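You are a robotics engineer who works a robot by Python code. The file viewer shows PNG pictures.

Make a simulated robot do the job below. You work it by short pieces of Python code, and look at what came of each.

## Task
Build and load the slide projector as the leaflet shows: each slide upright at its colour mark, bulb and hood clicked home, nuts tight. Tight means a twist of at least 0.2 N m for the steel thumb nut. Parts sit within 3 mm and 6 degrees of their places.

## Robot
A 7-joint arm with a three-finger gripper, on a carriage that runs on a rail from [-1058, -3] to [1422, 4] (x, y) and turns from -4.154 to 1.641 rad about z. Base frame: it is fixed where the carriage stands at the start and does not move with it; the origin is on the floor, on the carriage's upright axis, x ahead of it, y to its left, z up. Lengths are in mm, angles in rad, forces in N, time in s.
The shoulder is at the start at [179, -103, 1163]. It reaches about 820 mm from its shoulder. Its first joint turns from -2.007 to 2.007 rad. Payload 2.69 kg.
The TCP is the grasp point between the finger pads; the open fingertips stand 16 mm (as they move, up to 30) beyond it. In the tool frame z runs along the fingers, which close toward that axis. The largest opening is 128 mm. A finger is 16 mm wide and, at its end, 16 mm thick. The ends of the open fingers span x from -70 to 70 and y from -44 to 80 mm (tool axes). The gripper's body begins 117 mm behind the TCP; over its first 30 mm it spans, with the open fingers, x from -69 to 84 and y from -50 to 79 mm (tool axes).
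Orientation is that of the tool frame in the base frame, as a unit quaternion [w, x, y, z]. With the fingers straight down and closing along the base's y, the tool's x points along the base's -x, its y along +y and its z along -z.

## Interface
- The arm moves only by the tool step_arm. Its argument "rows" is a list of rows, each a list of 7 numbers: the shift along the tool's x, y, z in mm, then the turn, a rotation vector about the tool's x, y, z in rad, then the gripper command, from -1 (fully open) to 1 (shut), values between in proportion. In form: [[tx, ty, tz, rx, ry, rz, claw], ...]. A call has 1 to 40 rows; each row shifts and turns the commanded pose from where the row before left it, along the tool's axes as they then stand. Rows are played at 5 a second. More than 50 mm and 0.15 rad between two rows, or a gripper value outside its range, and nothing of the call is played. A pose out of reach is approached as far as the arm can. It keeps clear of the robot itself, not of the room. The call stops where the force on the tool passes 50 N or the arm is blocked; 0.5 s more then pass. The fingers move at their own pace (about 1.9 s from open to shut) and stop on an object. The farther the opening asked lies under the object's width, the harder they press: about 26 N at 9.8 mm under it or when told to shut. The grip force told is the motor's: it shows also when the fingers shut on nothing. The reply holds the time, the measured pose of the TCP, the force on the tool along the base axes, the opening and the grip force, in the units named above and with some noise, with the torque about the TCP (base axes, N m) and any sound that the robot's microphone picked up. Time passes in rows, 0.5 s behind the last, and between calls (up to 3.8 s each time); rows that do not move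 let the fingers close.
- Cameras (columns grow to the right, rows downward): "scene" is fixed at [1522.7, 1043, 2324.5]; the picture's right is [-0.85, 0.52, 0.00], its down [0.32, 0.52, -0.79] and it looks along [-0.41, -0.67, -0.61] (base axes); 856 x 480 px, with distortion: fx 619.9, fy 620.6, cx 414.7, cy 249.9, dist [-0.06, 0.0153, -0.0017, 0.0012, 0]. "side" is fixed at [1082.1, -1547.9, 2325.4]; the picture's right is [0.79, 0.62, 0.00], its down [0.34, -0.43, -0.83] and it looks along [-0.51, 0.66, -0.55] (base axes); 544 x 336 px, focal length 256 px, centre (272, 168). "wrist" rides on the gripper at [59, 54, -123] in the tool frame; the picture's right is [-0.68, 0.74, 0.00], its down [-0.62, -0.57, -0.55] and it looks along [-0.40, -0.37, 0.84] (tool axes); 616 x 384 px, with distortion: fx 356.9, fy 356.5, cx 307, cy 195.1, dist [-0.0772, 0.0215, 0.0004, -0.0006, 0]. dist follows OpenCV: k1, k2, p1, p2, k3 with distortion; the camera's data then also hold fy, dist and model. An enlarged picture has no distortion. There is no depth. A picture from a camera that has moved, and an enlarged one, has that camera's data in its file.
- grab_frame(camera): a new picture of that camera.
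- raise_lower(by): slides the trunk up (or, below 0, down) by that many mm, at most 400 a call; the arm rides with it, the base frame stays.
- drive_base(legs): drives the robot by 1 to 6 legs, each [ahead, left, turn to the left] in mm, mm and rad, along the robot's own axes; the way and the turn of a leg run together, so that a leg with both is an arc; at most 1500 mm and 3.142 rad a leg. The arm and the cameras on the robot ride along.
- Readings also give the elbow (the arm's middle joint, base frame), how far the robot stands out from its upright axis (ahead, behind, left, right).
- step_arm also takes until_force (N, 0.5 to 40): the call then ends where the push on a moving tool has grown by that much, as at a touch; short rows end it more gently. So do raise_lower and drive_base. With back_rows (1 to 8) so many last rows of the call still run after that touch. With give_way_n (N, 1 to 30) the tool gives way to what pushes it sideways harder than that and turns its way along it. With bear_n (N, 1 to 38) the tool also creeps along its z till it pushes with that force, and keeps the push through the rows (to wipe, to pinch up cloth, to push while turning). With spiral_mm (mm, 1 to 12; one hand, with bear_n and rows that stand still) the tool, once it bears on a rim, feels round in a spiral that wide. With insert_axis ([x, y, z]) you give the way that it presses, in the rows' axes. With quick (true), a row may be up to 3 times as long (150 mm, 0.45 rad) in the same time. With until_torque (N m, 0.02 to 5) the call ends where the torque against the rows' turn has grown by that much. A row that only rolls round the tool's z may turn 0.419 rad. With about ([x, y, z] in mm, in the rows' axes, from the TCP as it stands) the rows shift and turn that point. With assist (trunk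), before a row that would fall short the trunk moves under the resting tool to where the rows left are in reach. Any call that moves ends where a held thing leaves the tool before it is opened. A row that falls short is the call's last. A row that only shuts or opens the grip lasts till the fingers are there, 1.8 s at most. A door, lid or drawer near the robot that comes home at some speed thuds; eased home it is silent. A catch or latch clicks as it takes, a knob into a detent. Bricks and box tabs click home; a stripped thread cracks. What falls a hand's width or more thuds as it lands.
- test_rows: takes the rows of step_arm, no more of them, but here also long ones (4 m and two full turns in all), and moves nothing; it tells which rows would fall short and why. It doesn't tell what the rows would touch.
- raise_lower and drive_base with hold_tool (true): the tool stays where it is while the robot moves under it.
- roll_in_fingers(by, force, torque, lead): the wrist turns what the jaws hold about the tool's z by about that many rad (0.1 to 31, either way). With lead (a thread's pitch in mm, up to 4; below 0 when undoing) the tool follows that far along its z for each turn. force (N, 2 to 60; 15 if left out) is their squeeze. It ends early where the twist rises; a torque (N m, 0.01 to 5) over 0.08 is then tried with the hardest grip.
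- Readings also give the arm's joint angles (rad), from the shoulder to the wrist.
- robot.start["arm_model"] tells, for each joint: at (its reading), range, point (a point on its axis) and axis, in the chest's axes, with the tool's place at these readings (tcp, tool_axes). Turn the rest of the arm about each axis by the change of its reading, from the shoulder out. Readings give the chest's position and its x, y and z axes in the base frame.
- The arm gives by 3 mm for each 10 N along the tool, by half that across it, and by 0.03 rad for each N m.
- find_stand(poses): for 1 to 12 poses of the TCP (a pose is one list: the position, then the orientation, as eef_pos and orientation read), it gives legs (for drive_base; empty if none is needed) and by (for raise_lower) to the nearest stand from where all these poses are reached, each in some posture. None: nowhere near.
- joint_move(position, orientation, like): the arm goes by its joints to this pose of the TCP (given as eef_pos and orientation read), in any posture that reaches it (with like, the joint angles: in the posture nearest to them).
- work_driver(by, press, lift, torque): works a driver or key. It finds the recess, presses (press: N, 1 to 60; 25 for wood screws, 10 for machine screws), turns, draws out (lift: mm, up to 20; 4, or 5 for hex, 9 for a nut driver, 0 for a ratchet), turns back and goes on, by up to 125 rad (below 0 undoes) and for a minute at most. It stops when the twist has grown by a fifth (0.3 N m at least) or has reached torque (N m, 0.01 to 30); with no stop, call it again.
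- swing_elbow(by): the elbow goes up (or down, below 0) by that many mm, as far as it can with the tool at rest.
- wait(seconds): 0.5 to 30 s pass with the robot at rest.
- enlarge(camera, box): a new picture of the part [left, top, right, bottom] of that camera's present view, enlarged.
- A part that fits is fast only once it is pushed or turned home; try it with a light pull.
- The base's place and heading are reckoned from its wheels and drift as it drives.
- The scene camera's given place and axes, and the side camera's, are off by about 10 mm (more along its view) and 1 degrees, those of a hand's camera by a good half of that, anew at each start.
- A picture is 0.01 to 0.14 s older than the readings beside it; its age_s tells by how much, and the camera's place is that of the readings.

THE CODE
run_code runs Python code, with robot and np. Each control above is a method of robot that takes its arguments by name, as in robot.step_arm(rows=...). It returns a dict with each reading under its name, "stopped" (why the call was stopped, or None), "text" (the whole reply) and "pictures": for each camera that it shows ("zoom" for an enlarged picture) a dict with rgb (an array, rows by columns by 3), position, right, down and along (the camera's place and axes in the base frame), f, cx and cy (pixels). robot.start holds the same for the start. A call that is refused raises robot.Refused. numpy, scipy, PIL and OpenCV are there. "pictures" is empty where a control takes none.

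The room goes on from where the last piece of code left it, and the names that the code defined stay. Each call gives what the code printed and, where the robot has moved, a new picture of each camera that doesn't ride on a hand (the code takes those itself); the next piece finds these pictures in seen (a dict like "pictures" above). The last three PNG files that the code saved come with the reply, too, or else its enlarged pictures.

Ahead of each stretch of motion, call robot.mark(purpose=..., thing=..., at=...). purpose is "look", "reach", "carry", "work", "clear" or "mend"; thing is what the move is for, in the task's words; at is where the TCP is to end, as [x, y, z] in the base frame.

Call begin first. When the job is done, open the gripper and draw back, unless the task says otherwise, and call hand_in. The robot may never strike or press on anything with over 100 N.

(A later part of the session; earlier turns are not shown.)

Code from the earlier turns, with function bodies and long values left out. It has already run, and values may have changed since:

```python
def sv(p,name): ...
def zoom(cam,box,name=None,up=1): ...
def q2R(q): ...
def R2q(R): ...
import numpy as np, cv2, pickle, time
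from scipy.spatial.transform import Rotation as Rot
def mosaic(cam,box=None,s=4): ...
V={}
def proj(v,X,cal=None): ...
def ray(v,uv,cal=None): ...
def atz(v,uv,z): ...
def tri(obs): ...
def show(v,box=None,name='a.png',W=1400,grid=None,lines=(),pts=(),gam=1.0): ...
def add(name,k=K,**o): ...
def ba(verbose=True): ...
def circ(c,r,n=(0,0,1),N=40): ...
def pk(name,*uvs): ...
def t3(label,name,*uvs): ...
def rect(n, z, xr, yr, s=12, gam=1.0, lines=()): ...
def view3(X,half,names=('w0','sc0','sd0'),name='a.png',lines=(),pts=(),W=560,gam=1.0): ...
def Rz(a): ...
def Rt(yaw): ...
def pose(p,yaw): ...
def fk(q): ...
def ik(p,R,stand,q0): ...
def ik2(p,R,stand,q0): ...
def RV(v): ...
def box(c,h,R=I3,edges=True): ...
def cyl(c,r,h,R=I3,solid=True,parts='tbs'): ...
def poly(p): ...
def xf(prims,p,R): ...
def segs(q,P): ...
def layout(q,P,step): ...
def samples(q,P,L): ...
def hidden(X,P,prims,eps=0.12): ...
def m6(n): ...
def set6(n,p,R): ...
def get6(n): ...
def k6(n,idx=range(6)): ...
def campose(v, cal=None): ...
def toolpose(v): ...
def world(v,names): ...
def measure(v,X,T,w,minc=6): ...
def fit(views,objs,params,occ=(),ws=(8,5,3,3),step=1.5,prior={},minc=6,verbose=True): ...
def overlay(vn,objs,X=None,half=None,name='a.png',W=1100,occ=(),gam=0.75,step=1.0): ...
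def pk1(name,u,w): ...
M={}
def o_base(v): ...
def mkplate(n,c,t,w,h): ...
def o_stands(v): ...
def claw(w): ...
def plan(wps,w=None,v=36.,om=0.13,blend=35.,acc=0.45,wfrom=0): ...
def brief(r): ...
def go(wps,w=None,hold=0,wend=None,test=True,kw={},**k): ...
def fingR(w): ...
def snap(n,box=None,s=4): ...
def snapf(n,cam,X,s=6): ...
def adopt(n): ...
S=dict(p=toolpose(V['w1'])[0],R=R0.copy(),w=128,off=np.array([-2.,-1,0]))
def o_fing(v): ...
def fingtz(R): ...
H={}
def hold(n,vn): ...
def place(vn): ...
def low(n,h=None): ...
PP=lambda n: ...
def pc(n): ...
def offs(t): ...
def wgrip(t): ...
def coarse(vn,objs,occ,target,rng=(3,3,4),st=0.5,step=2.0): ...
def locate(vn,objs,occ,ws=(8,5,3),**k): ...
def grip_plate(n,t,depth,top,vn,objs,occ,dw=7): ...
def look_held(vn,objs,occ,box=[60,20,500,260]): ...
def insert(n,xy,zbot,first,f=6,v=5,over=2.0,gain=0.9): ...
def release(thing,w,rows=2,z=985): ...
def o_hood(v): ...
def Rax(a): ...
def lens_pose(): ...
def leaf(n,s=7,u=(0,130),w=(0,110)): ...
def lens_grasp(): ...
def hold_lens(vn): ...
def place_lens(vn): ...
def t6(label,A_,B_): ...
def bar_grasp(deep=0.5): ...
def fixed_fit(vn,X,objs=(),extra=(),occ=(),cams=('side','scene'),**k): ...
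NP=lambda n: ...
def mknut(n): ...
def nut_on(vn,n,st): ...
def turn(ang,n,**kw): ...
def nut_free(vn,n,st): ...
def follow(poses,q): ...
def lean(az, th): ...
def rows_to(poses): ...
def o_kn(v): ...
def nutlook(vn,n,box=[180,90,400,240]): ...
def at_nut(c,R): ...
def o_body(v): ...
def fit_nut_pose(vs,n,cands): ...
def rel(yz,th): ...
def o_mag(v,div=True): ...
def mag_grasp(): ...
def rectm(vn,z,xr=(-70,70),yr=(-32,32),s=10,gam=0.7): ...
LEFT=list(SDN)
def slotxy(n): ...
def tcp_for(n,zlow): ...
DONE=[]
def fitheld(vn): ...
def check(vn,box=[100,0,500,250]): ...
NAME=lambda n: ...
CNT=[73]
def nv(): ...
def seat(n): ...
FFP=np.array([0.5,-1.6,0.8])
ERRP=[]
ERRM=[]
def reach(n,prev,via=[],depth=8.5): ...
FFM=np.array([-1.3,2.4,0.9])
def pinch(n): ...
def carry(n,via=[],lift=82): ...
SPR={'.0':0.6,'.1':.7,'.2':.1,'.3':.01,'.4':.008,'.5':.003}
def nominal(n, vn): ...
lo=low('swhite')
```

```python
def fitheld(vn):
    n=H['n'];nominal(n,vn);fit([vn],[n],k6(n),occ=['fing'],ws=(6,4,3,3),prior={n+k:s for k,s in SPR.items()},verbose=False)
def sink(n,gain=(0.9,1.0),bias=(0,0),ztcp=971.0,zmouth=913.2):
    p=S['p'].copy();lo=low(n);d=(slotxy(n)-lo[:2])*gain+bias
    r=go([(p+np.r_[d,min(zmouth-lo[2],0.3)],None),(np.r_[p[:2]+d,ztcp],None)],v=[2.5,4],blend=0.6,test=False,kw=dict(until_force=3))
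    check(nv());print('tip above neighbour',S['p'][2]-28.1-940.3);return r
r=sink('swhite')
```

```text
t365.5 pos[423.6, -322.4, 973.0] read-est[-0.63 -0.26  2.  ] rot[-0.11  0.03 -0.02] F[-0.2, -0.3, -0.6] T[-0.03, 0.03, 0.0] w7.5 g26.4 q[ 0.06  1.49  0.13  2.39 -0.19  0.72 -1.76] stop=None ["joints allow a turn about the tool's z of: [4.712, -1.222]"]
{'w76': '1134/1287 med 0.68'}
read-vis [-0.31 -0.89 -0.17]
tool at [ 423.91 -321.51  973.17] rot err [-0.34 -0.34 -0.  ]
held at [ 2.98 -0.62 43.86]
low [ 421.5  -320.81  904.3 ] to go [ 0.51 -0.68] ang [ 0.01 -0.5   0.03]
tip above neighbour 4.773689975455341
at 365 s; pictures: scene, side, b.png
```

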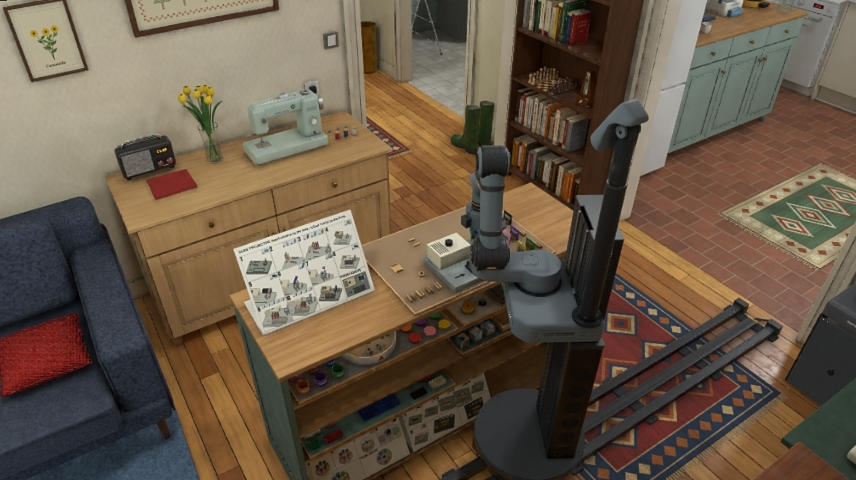

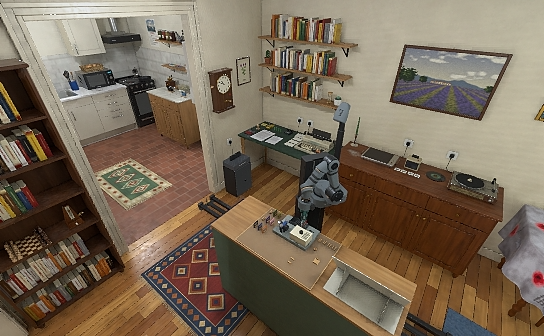

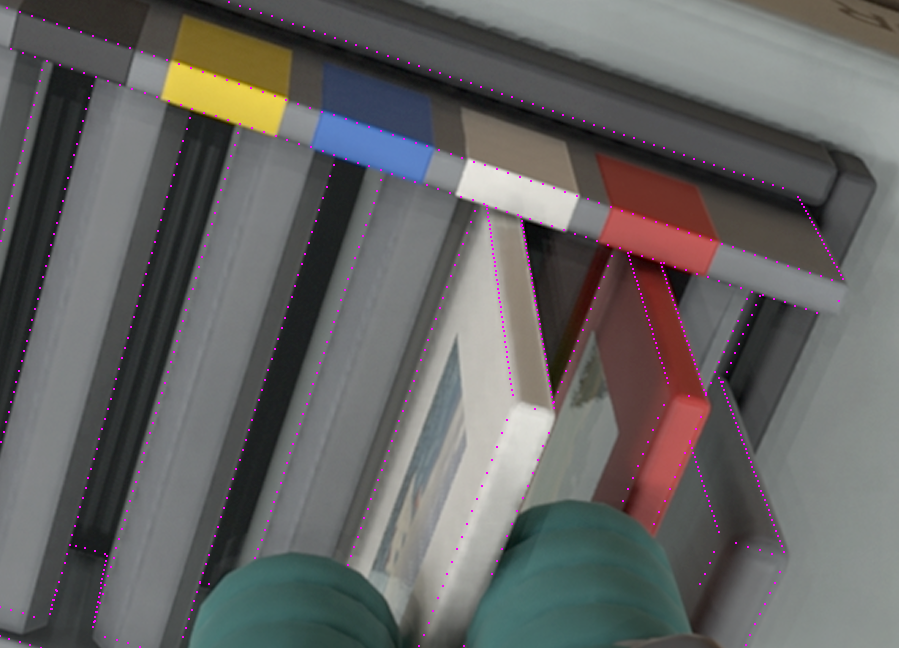

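```python
def letgo(n,dz=0):
    if dz: go([(S['p']+[0,0,-dz],None)],v=3,test=False)
    release(NAME(n),17,rows=2,z=996);seat(n)
    vp='w%d'%(CNT[0]-1);vn=nv();snap(vn,[100,0,500,250],s=4)
    locate(vn,['base','hood','mag0'],['fing','lens','bar']+DONE,verbose='short');adopt(vn)
    fit([vn],[n],k6(n),occ=['fing','mag0']+DONE,ws=(8,5,3,3),prior={n+'.0':.5,n+'.1':.3,n+'.2':3,n+'.3':.003,n+'.4':.03,n+'.5':.005})
    overlay(vn,['mag0']+DONE,X=get6(n)[0]+[0,12,10],half=40,occ=['fing'],name='b.png',W=900)
letgo('swhite',3)
```

```text
t366.3 pos[422.9, -323.3, 970.6] read-est[-1.01 -1.79  0.43] rot[-0.11  0.03 -0.02] F[-0.4, 0.4, 0.1] T[-0.02, 0.03, 0.01] w7.5 g25.7 q[ 0.06  1.49  0.13  2.4  -0.18  0.71 -1.76] stop=None ["joints allow a turn about the tool's z of: [4.712, -1.222]"]
t367.0 pos[422.9, -323.3, 970.5] read-est[-1.01 -1.79  0.33] rot[-0.11  0.03 -0.02] F[-0.1, -0.3, 0.0] T[-0.02, 0.01, 0.0] w16.6 g0.0 q[ 0.06  1.49  0.13  2.4  -0.18  0.71 -1.76] stop=None ['mean force: [-0.03, -0.03, -0.14]', "joints allow a turn about the tool's z of: [4.712, -1.222]"]
{'w77': '1039/1169 med 0.57'}
read-vis [-0.8  -0.96 -0.06]
tool at [ 423.7  -322.34  970.56] rot err [-0.34 -0.2  -0.01]
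{'w77': '83/101 med 0.29'}
swhite.0=421.24(0.19) swhite.1=-321.71(0.27) swhite.2=917.39(1.01) swhite.3=0.01(0.17) swhite.4=0.18(0.39) swhite.5=0.09(0.18)
at 367 s; pictures: scene, side, b.png
```

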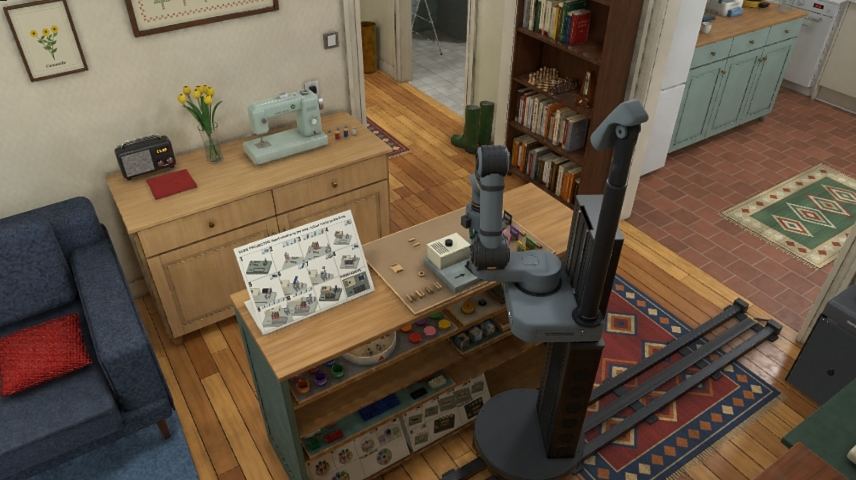

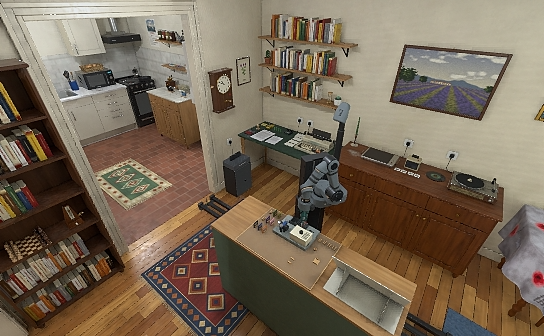

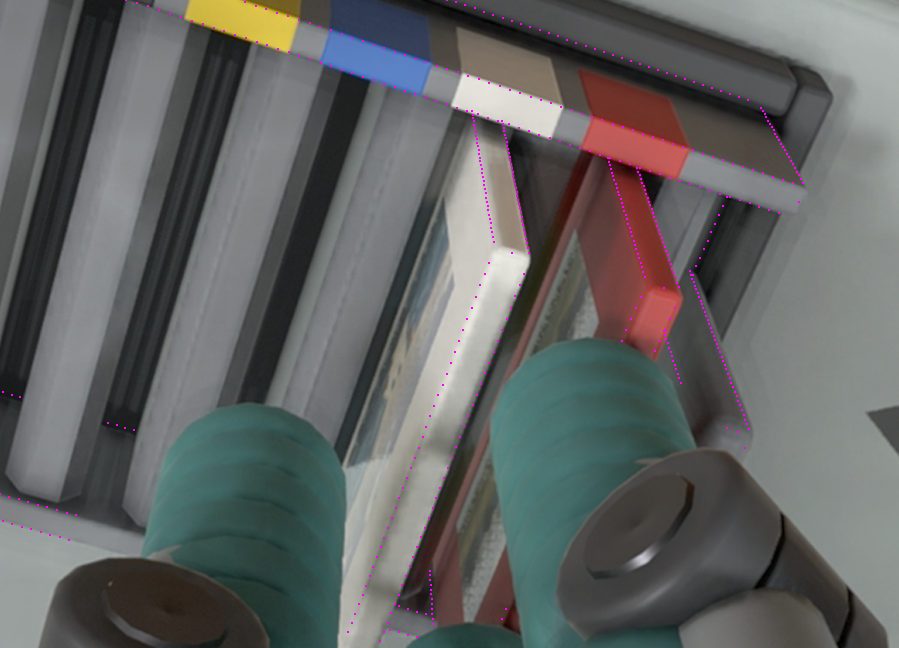

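```python
EC=[np.array([-1.66,0.42,0.56])];EP=[np.array([-1.6,0.79,-2.12])];EM=[np.array([-1.13,0.62,-2.0])];ES=[np.array([-1.66,0.42,0.56])]
def adopt(n):
    S['p']=S['p']+m6(n)[:3];EC[0]=EC[0]+m6(n)[:3];print('tool at',S['p'],'E',EC[0],'rot err',np.degrees(m6(n)[3:]))
def reach(n,via=[],depth=9.0):
    p=S['p'].copy();g=np.array([M[n+'.0']+2.7,M[n+'.1'],907.0-depth+28.1]);ff=EC[0]-np.mean(EP,0)
    robot.mark(purpose='reach',thing=NAME(n),at=[float(a) for a in g])
    wps=[(np.r_[p[0]-4,p[1],996],None)]+[(x,None) for x in via]+[(g+ff+[0,0,48],None),(g+ff,None)]
    go(wps,w=27,wfrom=10,v=[20]+[36]*(len(via)+1)+[16],blend=[20]+[60]*len(via)+[28],hold=1)
    vn=nv();snap(vn,[60,0,560,330],s=4);locate(vn,['stands']+LEFT,['fing'],verbose='short');adopt(vn);EP.append(EC[0].copy())
    fit([vn],[n],k6(n),occ=['fing'],ws=(5,3,3),prior={n+'.0':1,n+'.1':.5,n+'.2':.1,n+'.3':.003,n+'.4':.03,n+'.5':.01})
    e=S['p']-g;print('pick error',e)
    overlay(vn,['stands']+LEFT,X=get6(n)[0]+[0,0,10],half=70,occ=['fing'],name='a.png',W=900)
    return e
def pinch(n):
    vp='w%d'%(CNT[0]-1)
    r=go([],hold=3,wend=2.3);assert 6.0<r['grip_width']<10.5 and r['grip_force']>10
    vn=nv();snap(vn,[130,40,490,300],s=4)
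    for i in range(3): M[f'{vn}.{i+3}']=M[f'{vp}.{i+3}']
    H['n']=n;fitheld(vn);hold(n,vn);LEFT.remove(n)
def carry(n,via=[],lift=82):
    p=S['p'].copy();hv=tcp_for(n,915.5);ff=EC[0]-np.mean(EM,0)
    robot.mark(purpose='carry',thing=NAME(n),at=[float(a) for a in tcp_for(n,901)])
    wps=[(p+[0,0,lift],None)]+[(x,None) for x in via]+[(hv+ff+[-1,0,26],None),(hv+ff,None)]
    r=go(wps,v=[18]+[32]*(len(via)+1)+[10],blend=[30]+[50]*len(via)+[16],hold=1);assert r['grip_width']>6
    check(nv());EM.append(EC[0].copy())
e=reach('sblue',via=[[255,-345,1000]])
```

```text
t370.5 pos[167.8, -519.2, 930.0] read-est[-0.43 -0.08  1.22] rot[-0.11  0.03 -0.02] F[-0.2, 0.2, -0.2] T[-0.03, -0.01, 0.02] w26.8 g0.0 q[ 0.7   1.04  0.84  1.33 -0.31  1.15 -2.07] stop=None ["joints allow a turn about the tool's z of: [5.236, -1.047]"]
{'w78': '466/566 med 0.50'}
read-vis [-0.1  -1.97  0.59]
tool at [ 167.9  -517.23  929.41] E [-1.99  2.3   1.19] rot err [-0.25 -0.17 -0.05]
{'w78': '148/195 med 0.47'}
sblue.0=165.65(0.06) sblue.1=-518.84(0.14) sblue.2=881.53(0.10) sblue.3=0.00(0.16) sblue.4=-0.04(0.12) sblue.5=0.17(0.09)
pick error [-0.39  1.51  3.31]
at 371 s; pictures: scene, side, a.png
```

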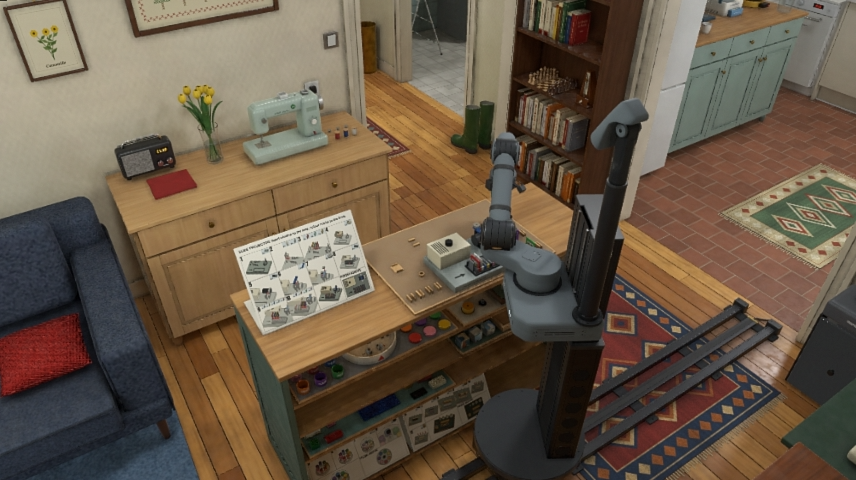

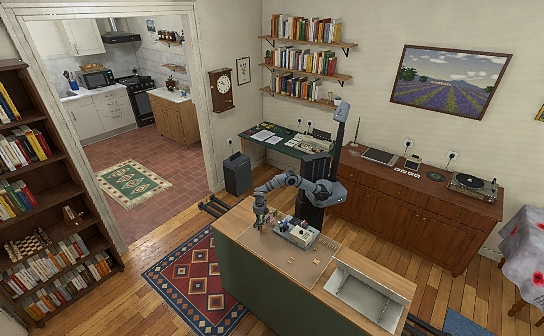

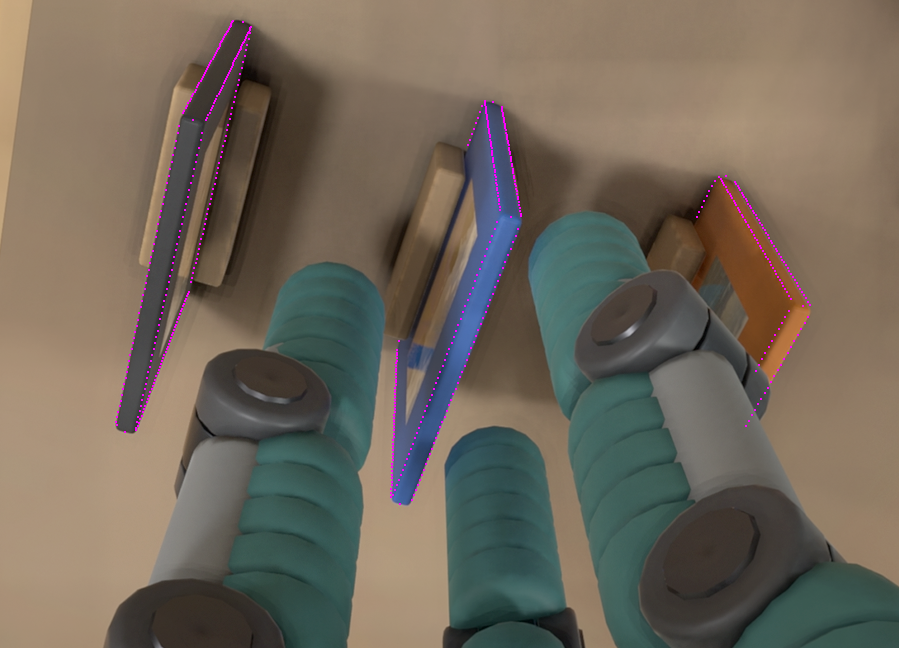

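```python
def pinch(n,d=None):
    vp='w%d'%(CNT[0]-1)
    r=go([] if d is None else [(S['p']+d,None)],hold=3,wend=2.3,v=8,test=False);assert 6.0<r['grip_width']<10.5 and r['grip_force']>10
    vn=nv()
    if d is None:
        snap(vn,[130,40,490,300],s=4)
        for i in range(3): M[f'{vn}.{i+3}']=M[f'{vp}.{i+3}']
    else:
        snap(vn,[0,0,616,330],s=4);locate(vn,['stands']+[o for o in LEFT if o!=n],['fing',n],verbose='short');adopt(vn)
    H['n']=n;fitheld(vn);hold(n,vn);LEFT.remove(n);print('depth',907-(S['p'][2]-28.1))
pinch('sblue',np.array([0.3,-1.0,-3.4]))
assert 907-(S['p'][2]-28.1)>7.5
carry('sblue',via=[[250,-335,1010]])
```

```text
t372.5 pos[168.1, -520.9, 925.2] read-est[-0.1  -2.67 -0.81] rot[-0.11  0.03 -0.02] F[0.0, -0.6, 0.4] T[0.0, -0.02, 0.0] w8.1 g25.7 q[ 0.7   1.03  0.85  1.32 -0.31  1.14 -2.07] stop=None ['mean force: [0.22, 0.19, -0.1]', "joints allow a turn about the tool's z of: [5.236, -1.047]"]
{'w79': '357/426 med 0.47'}
read-vis [-0.22 -1.1  -0.44]
tool at [ 168.32 -519.8   925.64] E [-1.87  0.74  0.82] rot err [-0.27 -0.15 -0.01]
held at [ 2.99 -0.4  44.1 ]
depth 9.457278310975994
t376.7 pos[409.7, -324.9, 988.6] read-est[-1.62 -2.24  1.17] rot[-0.11  0.03 -0.02] F[-0.1, 0.2, 0.6] T[0.03, -0.02, 0.0] w7.6 g25.7 q[ 0.1   1.49  0.1   2.36 -0.21  0.79 -1.82] stop=None ["joints allow a turn about the tool's z of: [4.712, -1.222]"]
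{'w80': '1259/1411 med 0.69'}
read-vis [-0.83 -1.79  1.01]
tool at [ 410.53 -323.11  987.59] E [-2.66  0.28  0.98] rot err [-0.34 -0.32 -0.05]
held at [ 2.98 -0.43 44.11]
low [ 408.17 -322.25  918.46] to go [1.14 0.76] ang [ 0.   -0.44 -0.04]
at 377 s; pictures: scene, side, b.png
```

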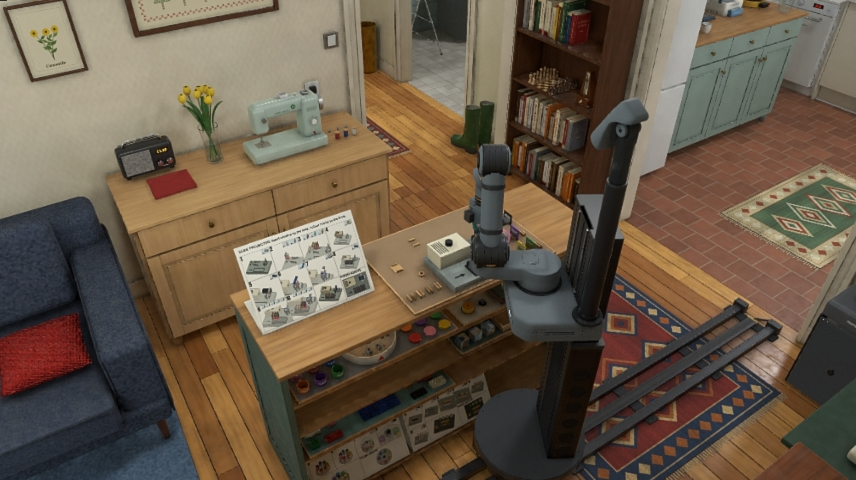

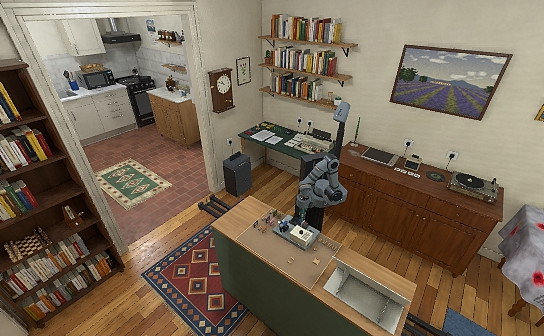

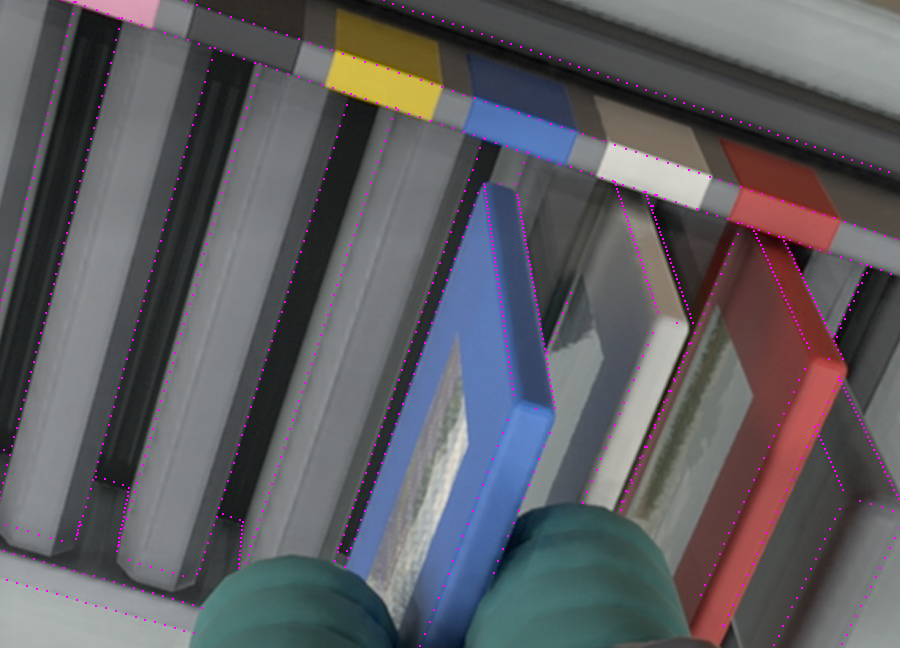

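```python
ES=[np.array([-1.45,1.25,0.17]),np.array([-1.66,0.42,0.56])]
def sink(n,ztcp=970.6,zmouth=913.4,k=0.7):
    p=S['p'].copy();lo=low(n);dE=np.mean(ES,0)-EC[0];d=(slotxy(n)-lo[:2])-k*dE[:2];print('d',d,'dE',dE)
    r=go([(p+np.r_[d,min(zmouth-lo[2]-max(dE[2],-1)*0,0.3)],None),(np.r_[p[:2]+d,ztcp-dE[2]*0.8],None)],v=[3,4],blend=0.6,test=False,kw=dict(until_force=3))
    check(nv());print('tip above neighbour',S['p'][2]-28.1-940.3)
    if r['stopped']: EC[0]=np.mean(ES,0)
    else: ES.append(EC[0].copy())
    return r
r=sink('sblue')
```

```text
d [0.36 0.38] dE [ 1.11  0.55 -0.62]
t378.4 pos[410.7, -323.7, 970.0] read-est[-0.19 -0.96 -1.1 ] rot[-0.11  0.03 -0.02] F[-0.3, 0.5, 0.1] T[-0.03, 0.01, -0.01] w7.6 g25.6 q[ 0.09  1.5   0.15  2.4  -0.18  0.69 -1.79] stop=None ["joints allow a turn about the tool's z of: [4.712, -1.222]"]
{'w81': '1192/1347 med 0.63'}
read-vis [-0.89 -1.17 -0.39]
tool at [ 411.59 -322.53  970.39] E [-1.97  0.49  0.28] rot err [-0.39 -0.34  0.03]
held at [ 2.9  -0.45 44.11]
low [ 409.33 -321.8   901.26] to go [-0.03  0.31] ang [-0.07 -0.52  0.04]
tip above neighbour 1.990736640537989
at 378 s; pictures: scene, side, b.png
```

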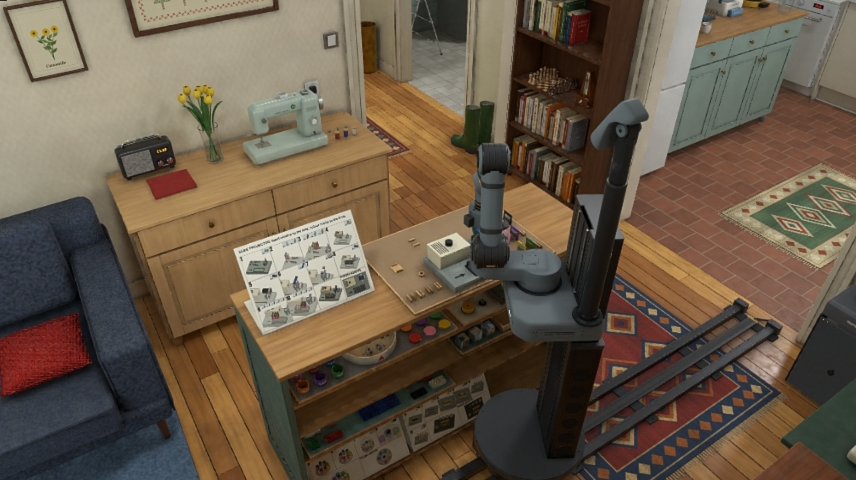

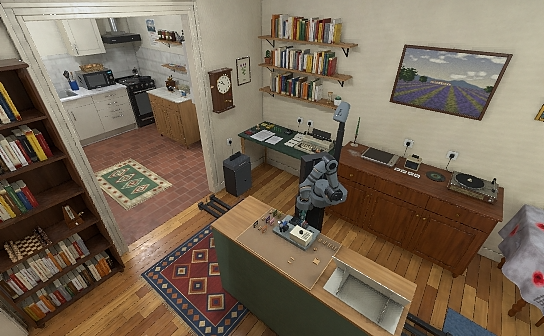

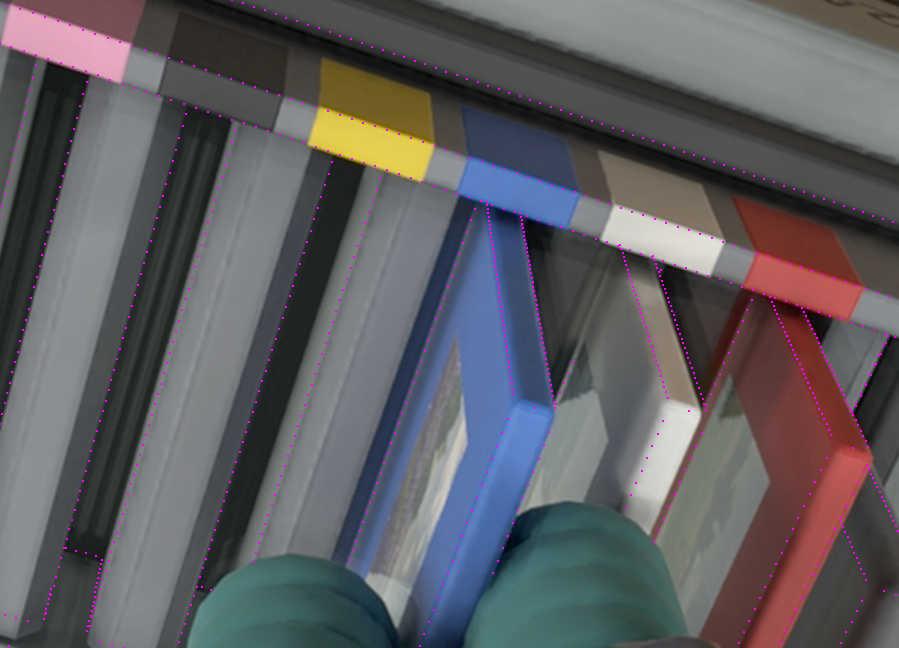

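```python
M['swhite.2']=915.0
letgo('sblue');M['sblue.2']=915.0
overlay('w%d'%(CNT[0]-1),['mag0']+DONE,X=get6('sblue')[0]+[0,12,10],half=40,occ=['fing'],name='b.png',W=900)
```

```text
t379.2 pos[410.6, -323.7, 970.0] read-est[-0.99 -1.17 -0.39] rot[-0.11  0.03 -0.02] F[0.1, 0.8, 0.6] T[-0.02, -0.02, 0.05] w16.6 g0.1 q[ 0.09  1.5   0.15  2.4  -0.18  0.7  -1.79] stop=None ['mean force: [0.06, 0.07, -0.04]', "joints allow a turn about the tool's z of: [4.712, -1.222]"]
{'w82': '1075/1202 med 0.60'}
read-vis [-0.9  -1.08 -0.42]
tool at [ 411.5  -322.62  970.42] E [-2.06  0.4   0.3 ] rot err [-0.35 -0.28 -0.02]
{'w82': '95/99 med 0.70'}
sblue.0=409.46(0.20) sblue.1=-321.43(0.27) sblue.2=914.63(1.04) sblue.3=0.03(0.17) sblue.4=-0.18(0.40) sblue.5=-0.51(0.17)
at 379 s; pictures: scene, side, b.png
```

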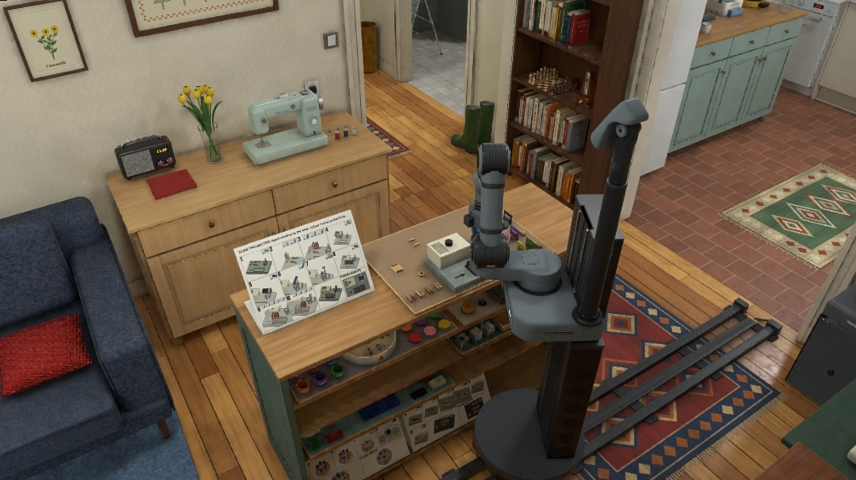

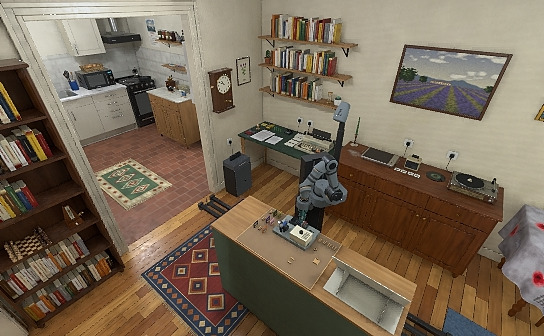

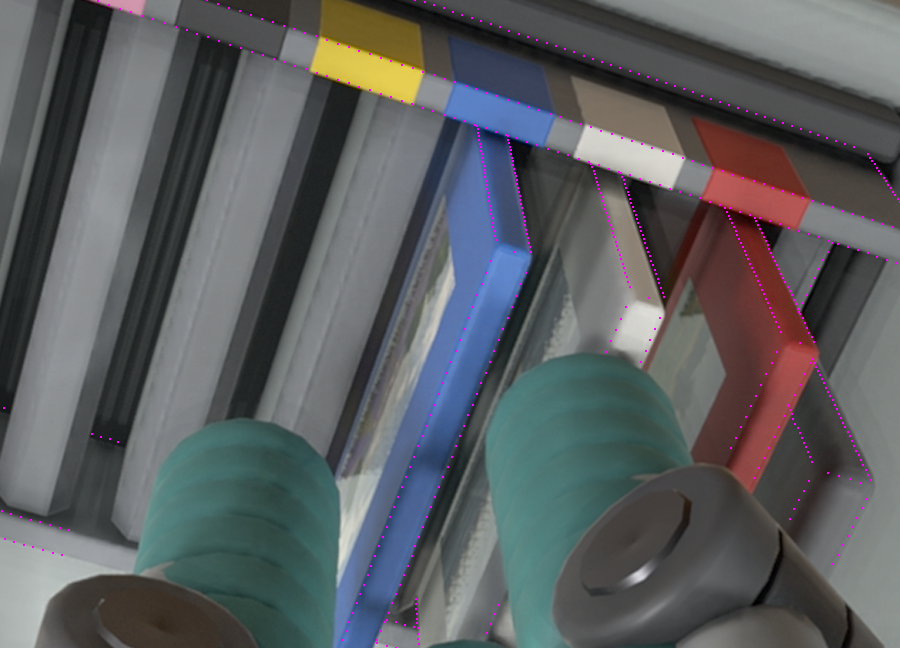

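```python
def fetch(n,via1=[],via2=[]):
    e=reach(n,via=via1,depth=9.5)
    assert abs(e[0])<3 and abs(e[1])<4 and abs(e[2])<5
    need=e[2]>1.4 or e[2]<-2.5 or abs(e[0]+0.2)>1.5
    pinch(n,-e*[0.9,0.6,1] if need else None)
    assert 907-(S['p'][2]-28.1)>7.5
    carry(n,via=via2)
fetch('syellow')
```

```text
t381.9 pos[212.3, -331.9, 925.8] read-est[ 1.12 -2.73 -0.57] rot[-0.11  0.03 -0.02] F[0.5, -0.4, 0.3] T[0.02, -0.04, 0.01] w26.6 g0.1 q[ 0.5   1.57  0.49  2.06 -0.18  0.69 -2.26] stop=None ["joints allow a turn about the tool's z of: [5.236, -0.698]"]
{'w83': '491/584 med 0.58'}
read-vis [-0.3  -3.09  1.17]
tool at [ 212.6  -328.81  924.63] E [-0.63  0.77 -1.44] rot err [-0.28 -0.15 -0.21]
{'w83': '150/195 med 0.39'}
syellow.0=208.77(0.06) syellow.1=-327.97(0.15) syellow.2=881.61(0.10) syellow.3=-0.01(0.16) syellow.4=-0.04(0.14) syellow.5=0.16(0.10)
pick error [ 1.16 -0.78 -0.97]
t383.3 pos[212.0, -332.0, 925.9] read-est[-0.6  -3.19  1.27] rot[ 0.03  0.11 -0.02] F[-2.0, -0.7, 0.0] T[-0.01, 0.04, 0.03] w8.1 g26.1 q[ 0.49  1.57  0.49  2.06 -0.18  0.68 -2.26] stop=None ['mean force: [-0.4, 0.11, -0.22]', "joints allow a turn about the tool's z of: [5.236, -0.698]"]
held at [ 2.9  -0.77 43.01]
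depth 10.47177694955144
t386.5 pos[398.6, -325.4, 984.5] read-est[-2.25 -3.39  1.92] rot[ 0.03  0.11 -0.02] F[0.5, -0.1, 0.1] T[0.03, 0.02, -0.01] w7.4 g26.1 q[ 0.14  1.49  0.1   2.36 -0.2   0.79 -1.85] stop=None ["joints allow a turn about the tool's z of: [4.887, -1.222]"]
{'w85': '1283/1471 med 0.73'}
read-vis [-0.38 -1.4   0.68]
tool at [ 398.98 -324.    983.82] E [-2.5  -1.22 -0.2 ] rot err [-0.42 -0.43 -0.03]
held at [ 3.   -0.71 43.01]
low [ 396.54 -323.36  915.79] to go [0.16 1.87] ang [ 0.14 -0.45  0.01]
at 387 s; pictures: scene, side, a.png, b.png
```

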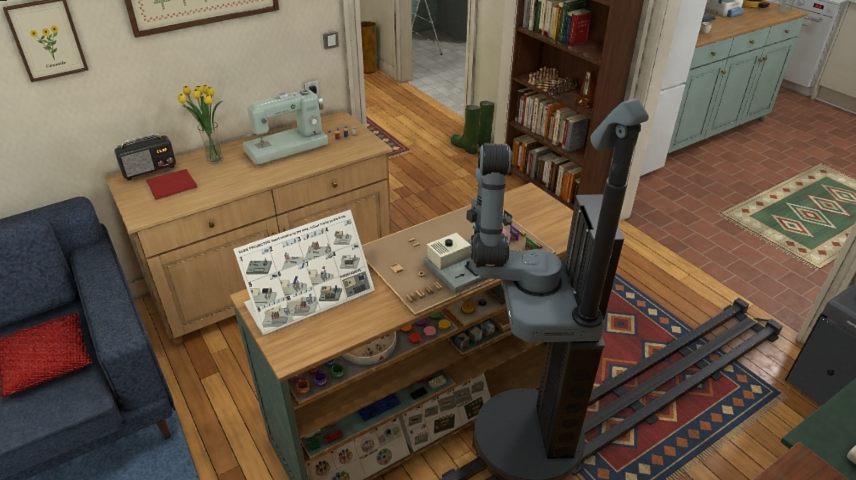

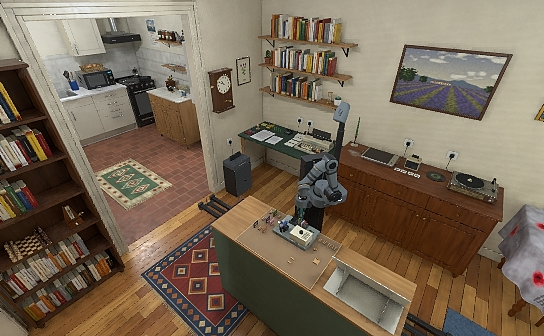

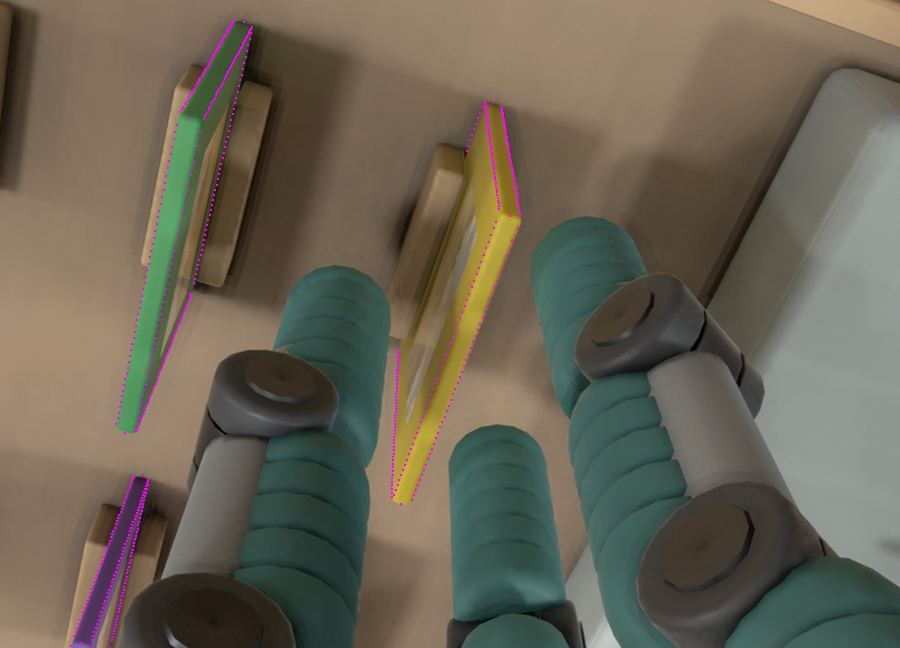

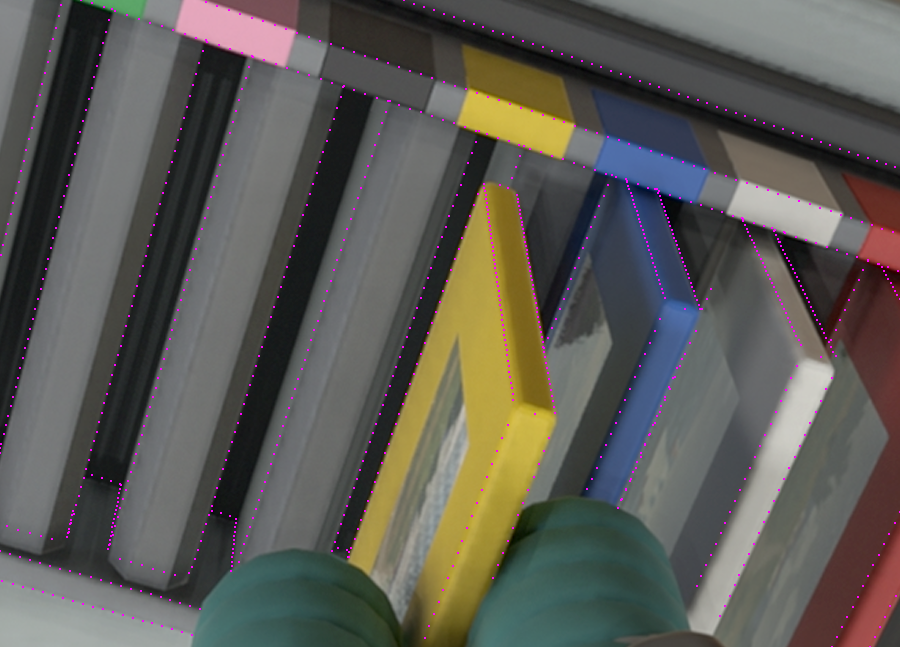

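```python
r=sink('syellow',k=0.55)
```

```text
d [-0.28  0.81] dE [0.81 1.94 0.53]
t388.1 pos[399.1, -323.4, 971.0] read-est[ 0.4  -0.21  0.83] rot[ 0.    0.   -0.02] F[-0.7, -0.6, 0.6] T[0.02, 0.05, -0.01] w7.4 g25.5 q[ 0.13  1.5   0.14  2.39 -0.18  0.71 -1.84] stop=None ["joints allow a turn about the tool's z of: [4.712, -1.222]"]
{'w86': '1211/1398 med 0.66'}
read-vis [-0.67 -1.44  0.06]
tool at [ 399.77 -321.96  970.94] E [-1.43  0.02  0.57] rot err [-0.45 -0.35 -0.01]
held at [ 3.02 -0.6  43.01]
low [ 397.28 -321.35  902.91] to go [-0.58 -0.14] ang [-0.09 -0.39  0.02]
tip above neighbour 2.5388634425817145
at 388 s; pictures: scene, side, b.png
```

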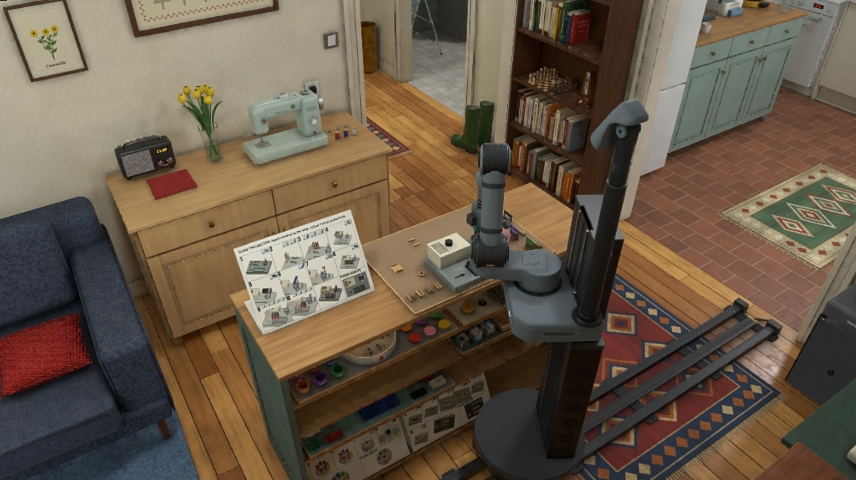

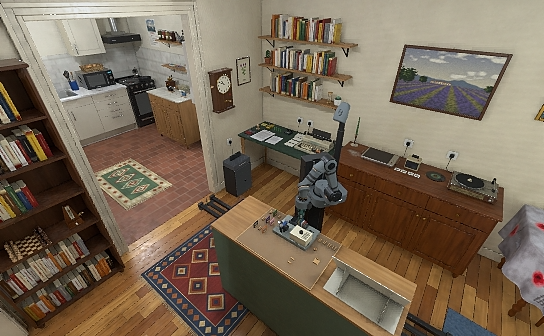

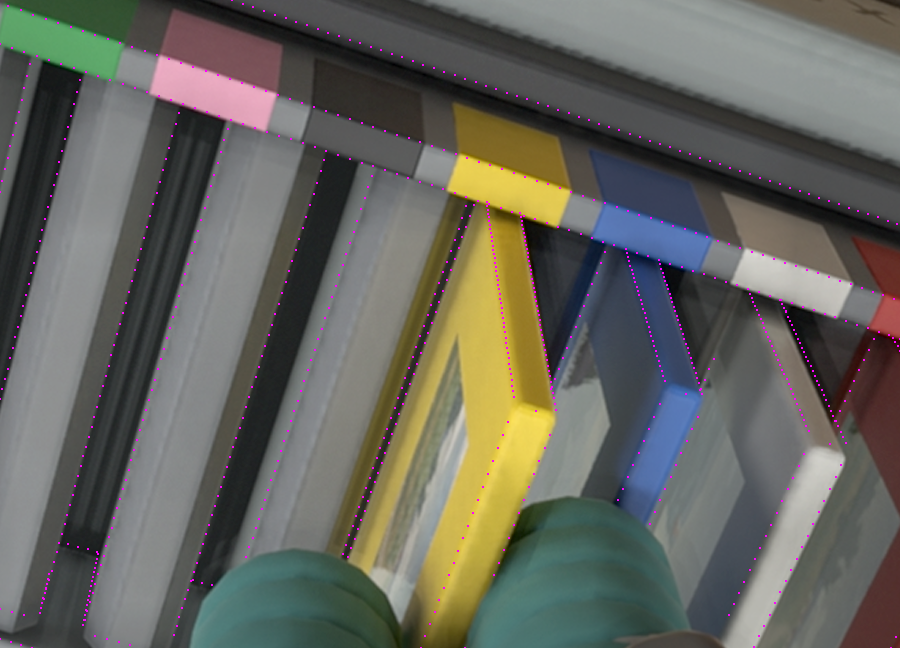

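```python
def letgo2(n,dz=0):
    letgo(n,dz);M[n+'.2']=915.0
    overlay('w%d'%(CNT[0]-1),['mag0']+DONE,X=get6(n)[0]+[0,12,10],half=40,occ=['fing'],name='b.png',W=900)
letgo2('syellow')
```

```text
t388.9 pos[399.2, -323.4, 971.0] read-est[-0.57 -1.44  0.06] rot[ 0.    0.   -0.02] F[-0.4, -0.2, 0.1] T[0.0, -0.03, -0.04] w17.2 g0.0 q[ 0.13  1.5   0.14  2.39 -0.18  0.71 -1.84] stop=None ['mean force: [-0.19, -0.25, 0.21]', "joints allow a turn about the tool's z of: [4.712, -1.222]"]
{'w87': '1078/1185 med 0.61'}
read-vis [-0.76 -1.37  0.06]
tool at [ 399.96 -322.03  970.94] E [-1.24 -0.06  0.57] rot err [-0.37 -0.28 -0.01]
{'w87': '87/97 med 0.66'}
syellow.0=396.29(0.19) syellow.1=-321.59(0.27) syellow.2=916.76(1.03) syellow.3=-0.03(0.17) syellow.4=-0.09(0.38) syellow.5=0.45(0.18)
at 389 s; pictures: scene, side, b.png
```

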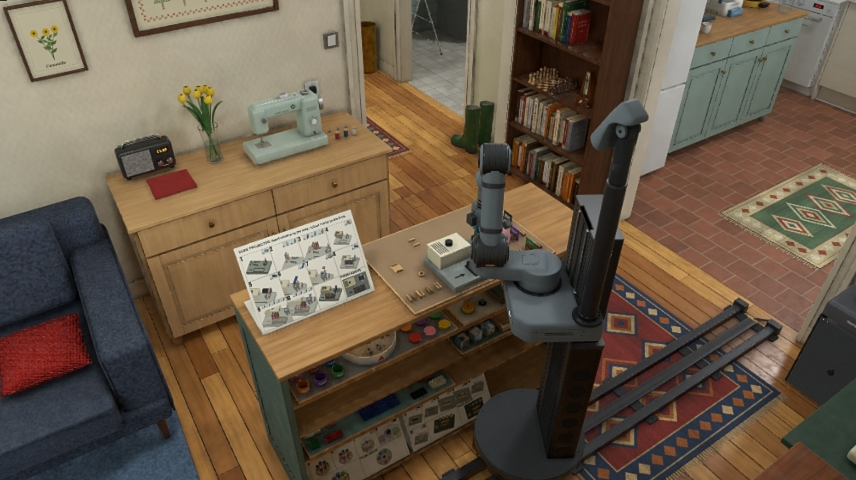

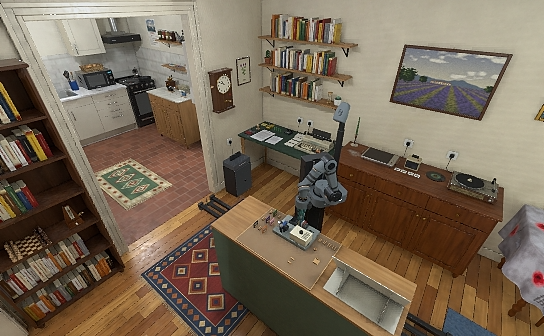

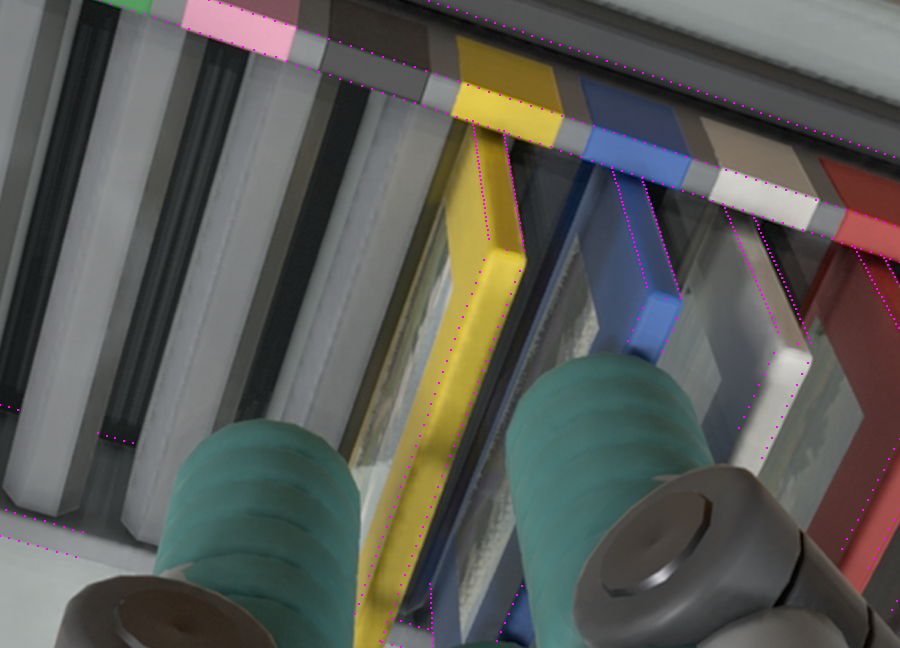

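```python
EPP=[np.array([122.6,-328.2]),np.array([165.6,-518.8]),np.array([208.7,-328.])]
def reach(n,via=[],depth=9.0):
    p=S['p'].copy();g=np.array([M[n+'.0']+2.8,M[n+'.1'],907.0-depth+28.1])
    w_=np.array([1/(1+np.sum((q-g[:2])**2)/80**2) for q in EPP]);ff=EC[0]-(w_@np.array(EP))/w_.sum()
    robot.mark(purpose='reach',thing=NAME(n),at=[float(a) for a in g])
    wps=[(np.r_[p[0]-4,p[1],996],None)]+[(x,None) for x in via]+[(g+ff+[0,0,48],None),(g+ff,None)]
    go(wps,w=27,wfrom=10,v=[20]+[36]*(len(via)+1)+[16],blend=[20]+[60]*len(via)+[28],hold=1)
    vn=nv();snap(vn,[0,0,616,384],s=4);locate(vn,['stands','base']+LEFT,['fing','lens','bar','mag0'],verbose='short');adopt(vn);EP.append(EC[0].copy());EPP.append(g[:2])
    fit([vn],[n],k6(n),occ=['fing'],ws=(5,3,3),prior={n+'.0':1,n+'.1':.5,n+'.2':.1,n+'.3':.003,n+'.4':.03,n+'.5':.01})
    e=S['p']-g;print('pick error',e)
    overlay(vn,['stands','base']+LEFT,X=get6(n)[0]+[0,0,10],half=70,occ=['fing'],name='a.png',W=700)
    return e
def pinch(n,d=None):
    vp='w%d'%(CNT[0]-1)
    r=go([] if d is None else [(S['p']+d,None)],hold=3,wend=2.3,v=8,test=False);assert 6.0<r['grip_width']<10.5 and r['grip_force']>10
    vn=nv()
    if d is None:
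        snap(vn,[130,40,490,300],s=4)
        for i in range(3): M[f'{vn}.{i+3}']=M[f'{vp}.{i+3}']
    else:
        snap(vn,[0,0,616,384],s=4);locate(vn,['stands','base']+[o for o in LEFT if o!=n],['fing',n,'lens','bar','mag0'],verbose='short');adopt(vn)
    H['n']=n;fitheld(vn);hold(n,vn);LEFT.remove(n);print('depth',907-(S['p'][2]-28.1))
fetch('sblack',via1=[[255,-345,1000]],via2=[[245,-335,1010]])
```

```text
t392.5 pos[125.4, -523.7, 923.3] read-est[-0.29 -2.44 -2.45] rot[ 0.    0.   -0.02] F[0.1, 0.2, -0.6] T[-0.02, 0.02, -0.02] w26.7 g0.0 q[ 0.88  0.89  0.87  1.26 -0.32  1.18 -2.11] stop=None ["joints allow a turn about the tool's z of: [5.411, -1.047]"]
{'w88': '439/504 med 0.78'}
read-vis [ 0.61 -2.19 -1.07]
tool at [ 124.79 -521.51  924.37] E [-2.14 -0.31 -0.81] rot err [-0.38 -0.04 -0.15]
{'w88': '178/195 med 0.48'}
sblack.0=122.32(0.05) sblack.1=-519.30(0.13) sblack.2=880.95(0.10) sblack.3=0.00(0.16) sblack.4=0.05(0.11) sblack.5=0.22(0.09)
pick error [-0.37 -2.22 -1.23]
t393.8 pos[125.4, -523.7, 923.3] read-est[ 0.61 -2.19 -1.07] rot[ 0.    0.   -0.02] F[1.0, 0.6, 0.1] T[0.02, 0.0, 0.0] w7.8 g25.7 q[ 0.88  0.89  0.87  1.26 -0.32  1.18 -2.11] stop=None ['mean force: [-0.04, 0.11, -0.21]', "joints allow a turn about the tool's z of: [5.411, -1.047]"]
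held at [ 3.35  0.62 43.41]
depth 10.726103038370184
t398.0 pos[387.3, -323.2, 985.8] read-est[0.69 0.78 2.3 ] rot[ 0.    0.   -0.02] F[-0.6, 0.0, -0.7] T[-0.02, 0.0, 0.02] w7.6 g25.6 q[ 0.21  1.45  0.09  2.38 -0.2   0.79 -1.89] stop=None ["joints allow a turn about the tool's z of: [4.887, -1.047]"]
{'w90': '1360/1564 med 0.76'}
read-vis [-0.28 -0.36  0.88]
tool at [ 387.58 -322.84  984.92] E [-1.17  0.83  0.61] rot err [-0.47 -0.44  0.03]
held at [ 3.24  0.56 43.41]
low [ 385.6  -321.25  916.48] to go [-1.49 -0.24] ang [-0.37 -0.48  0.02]
at 398 s; pictures: scene, side, a.png, b.png
```

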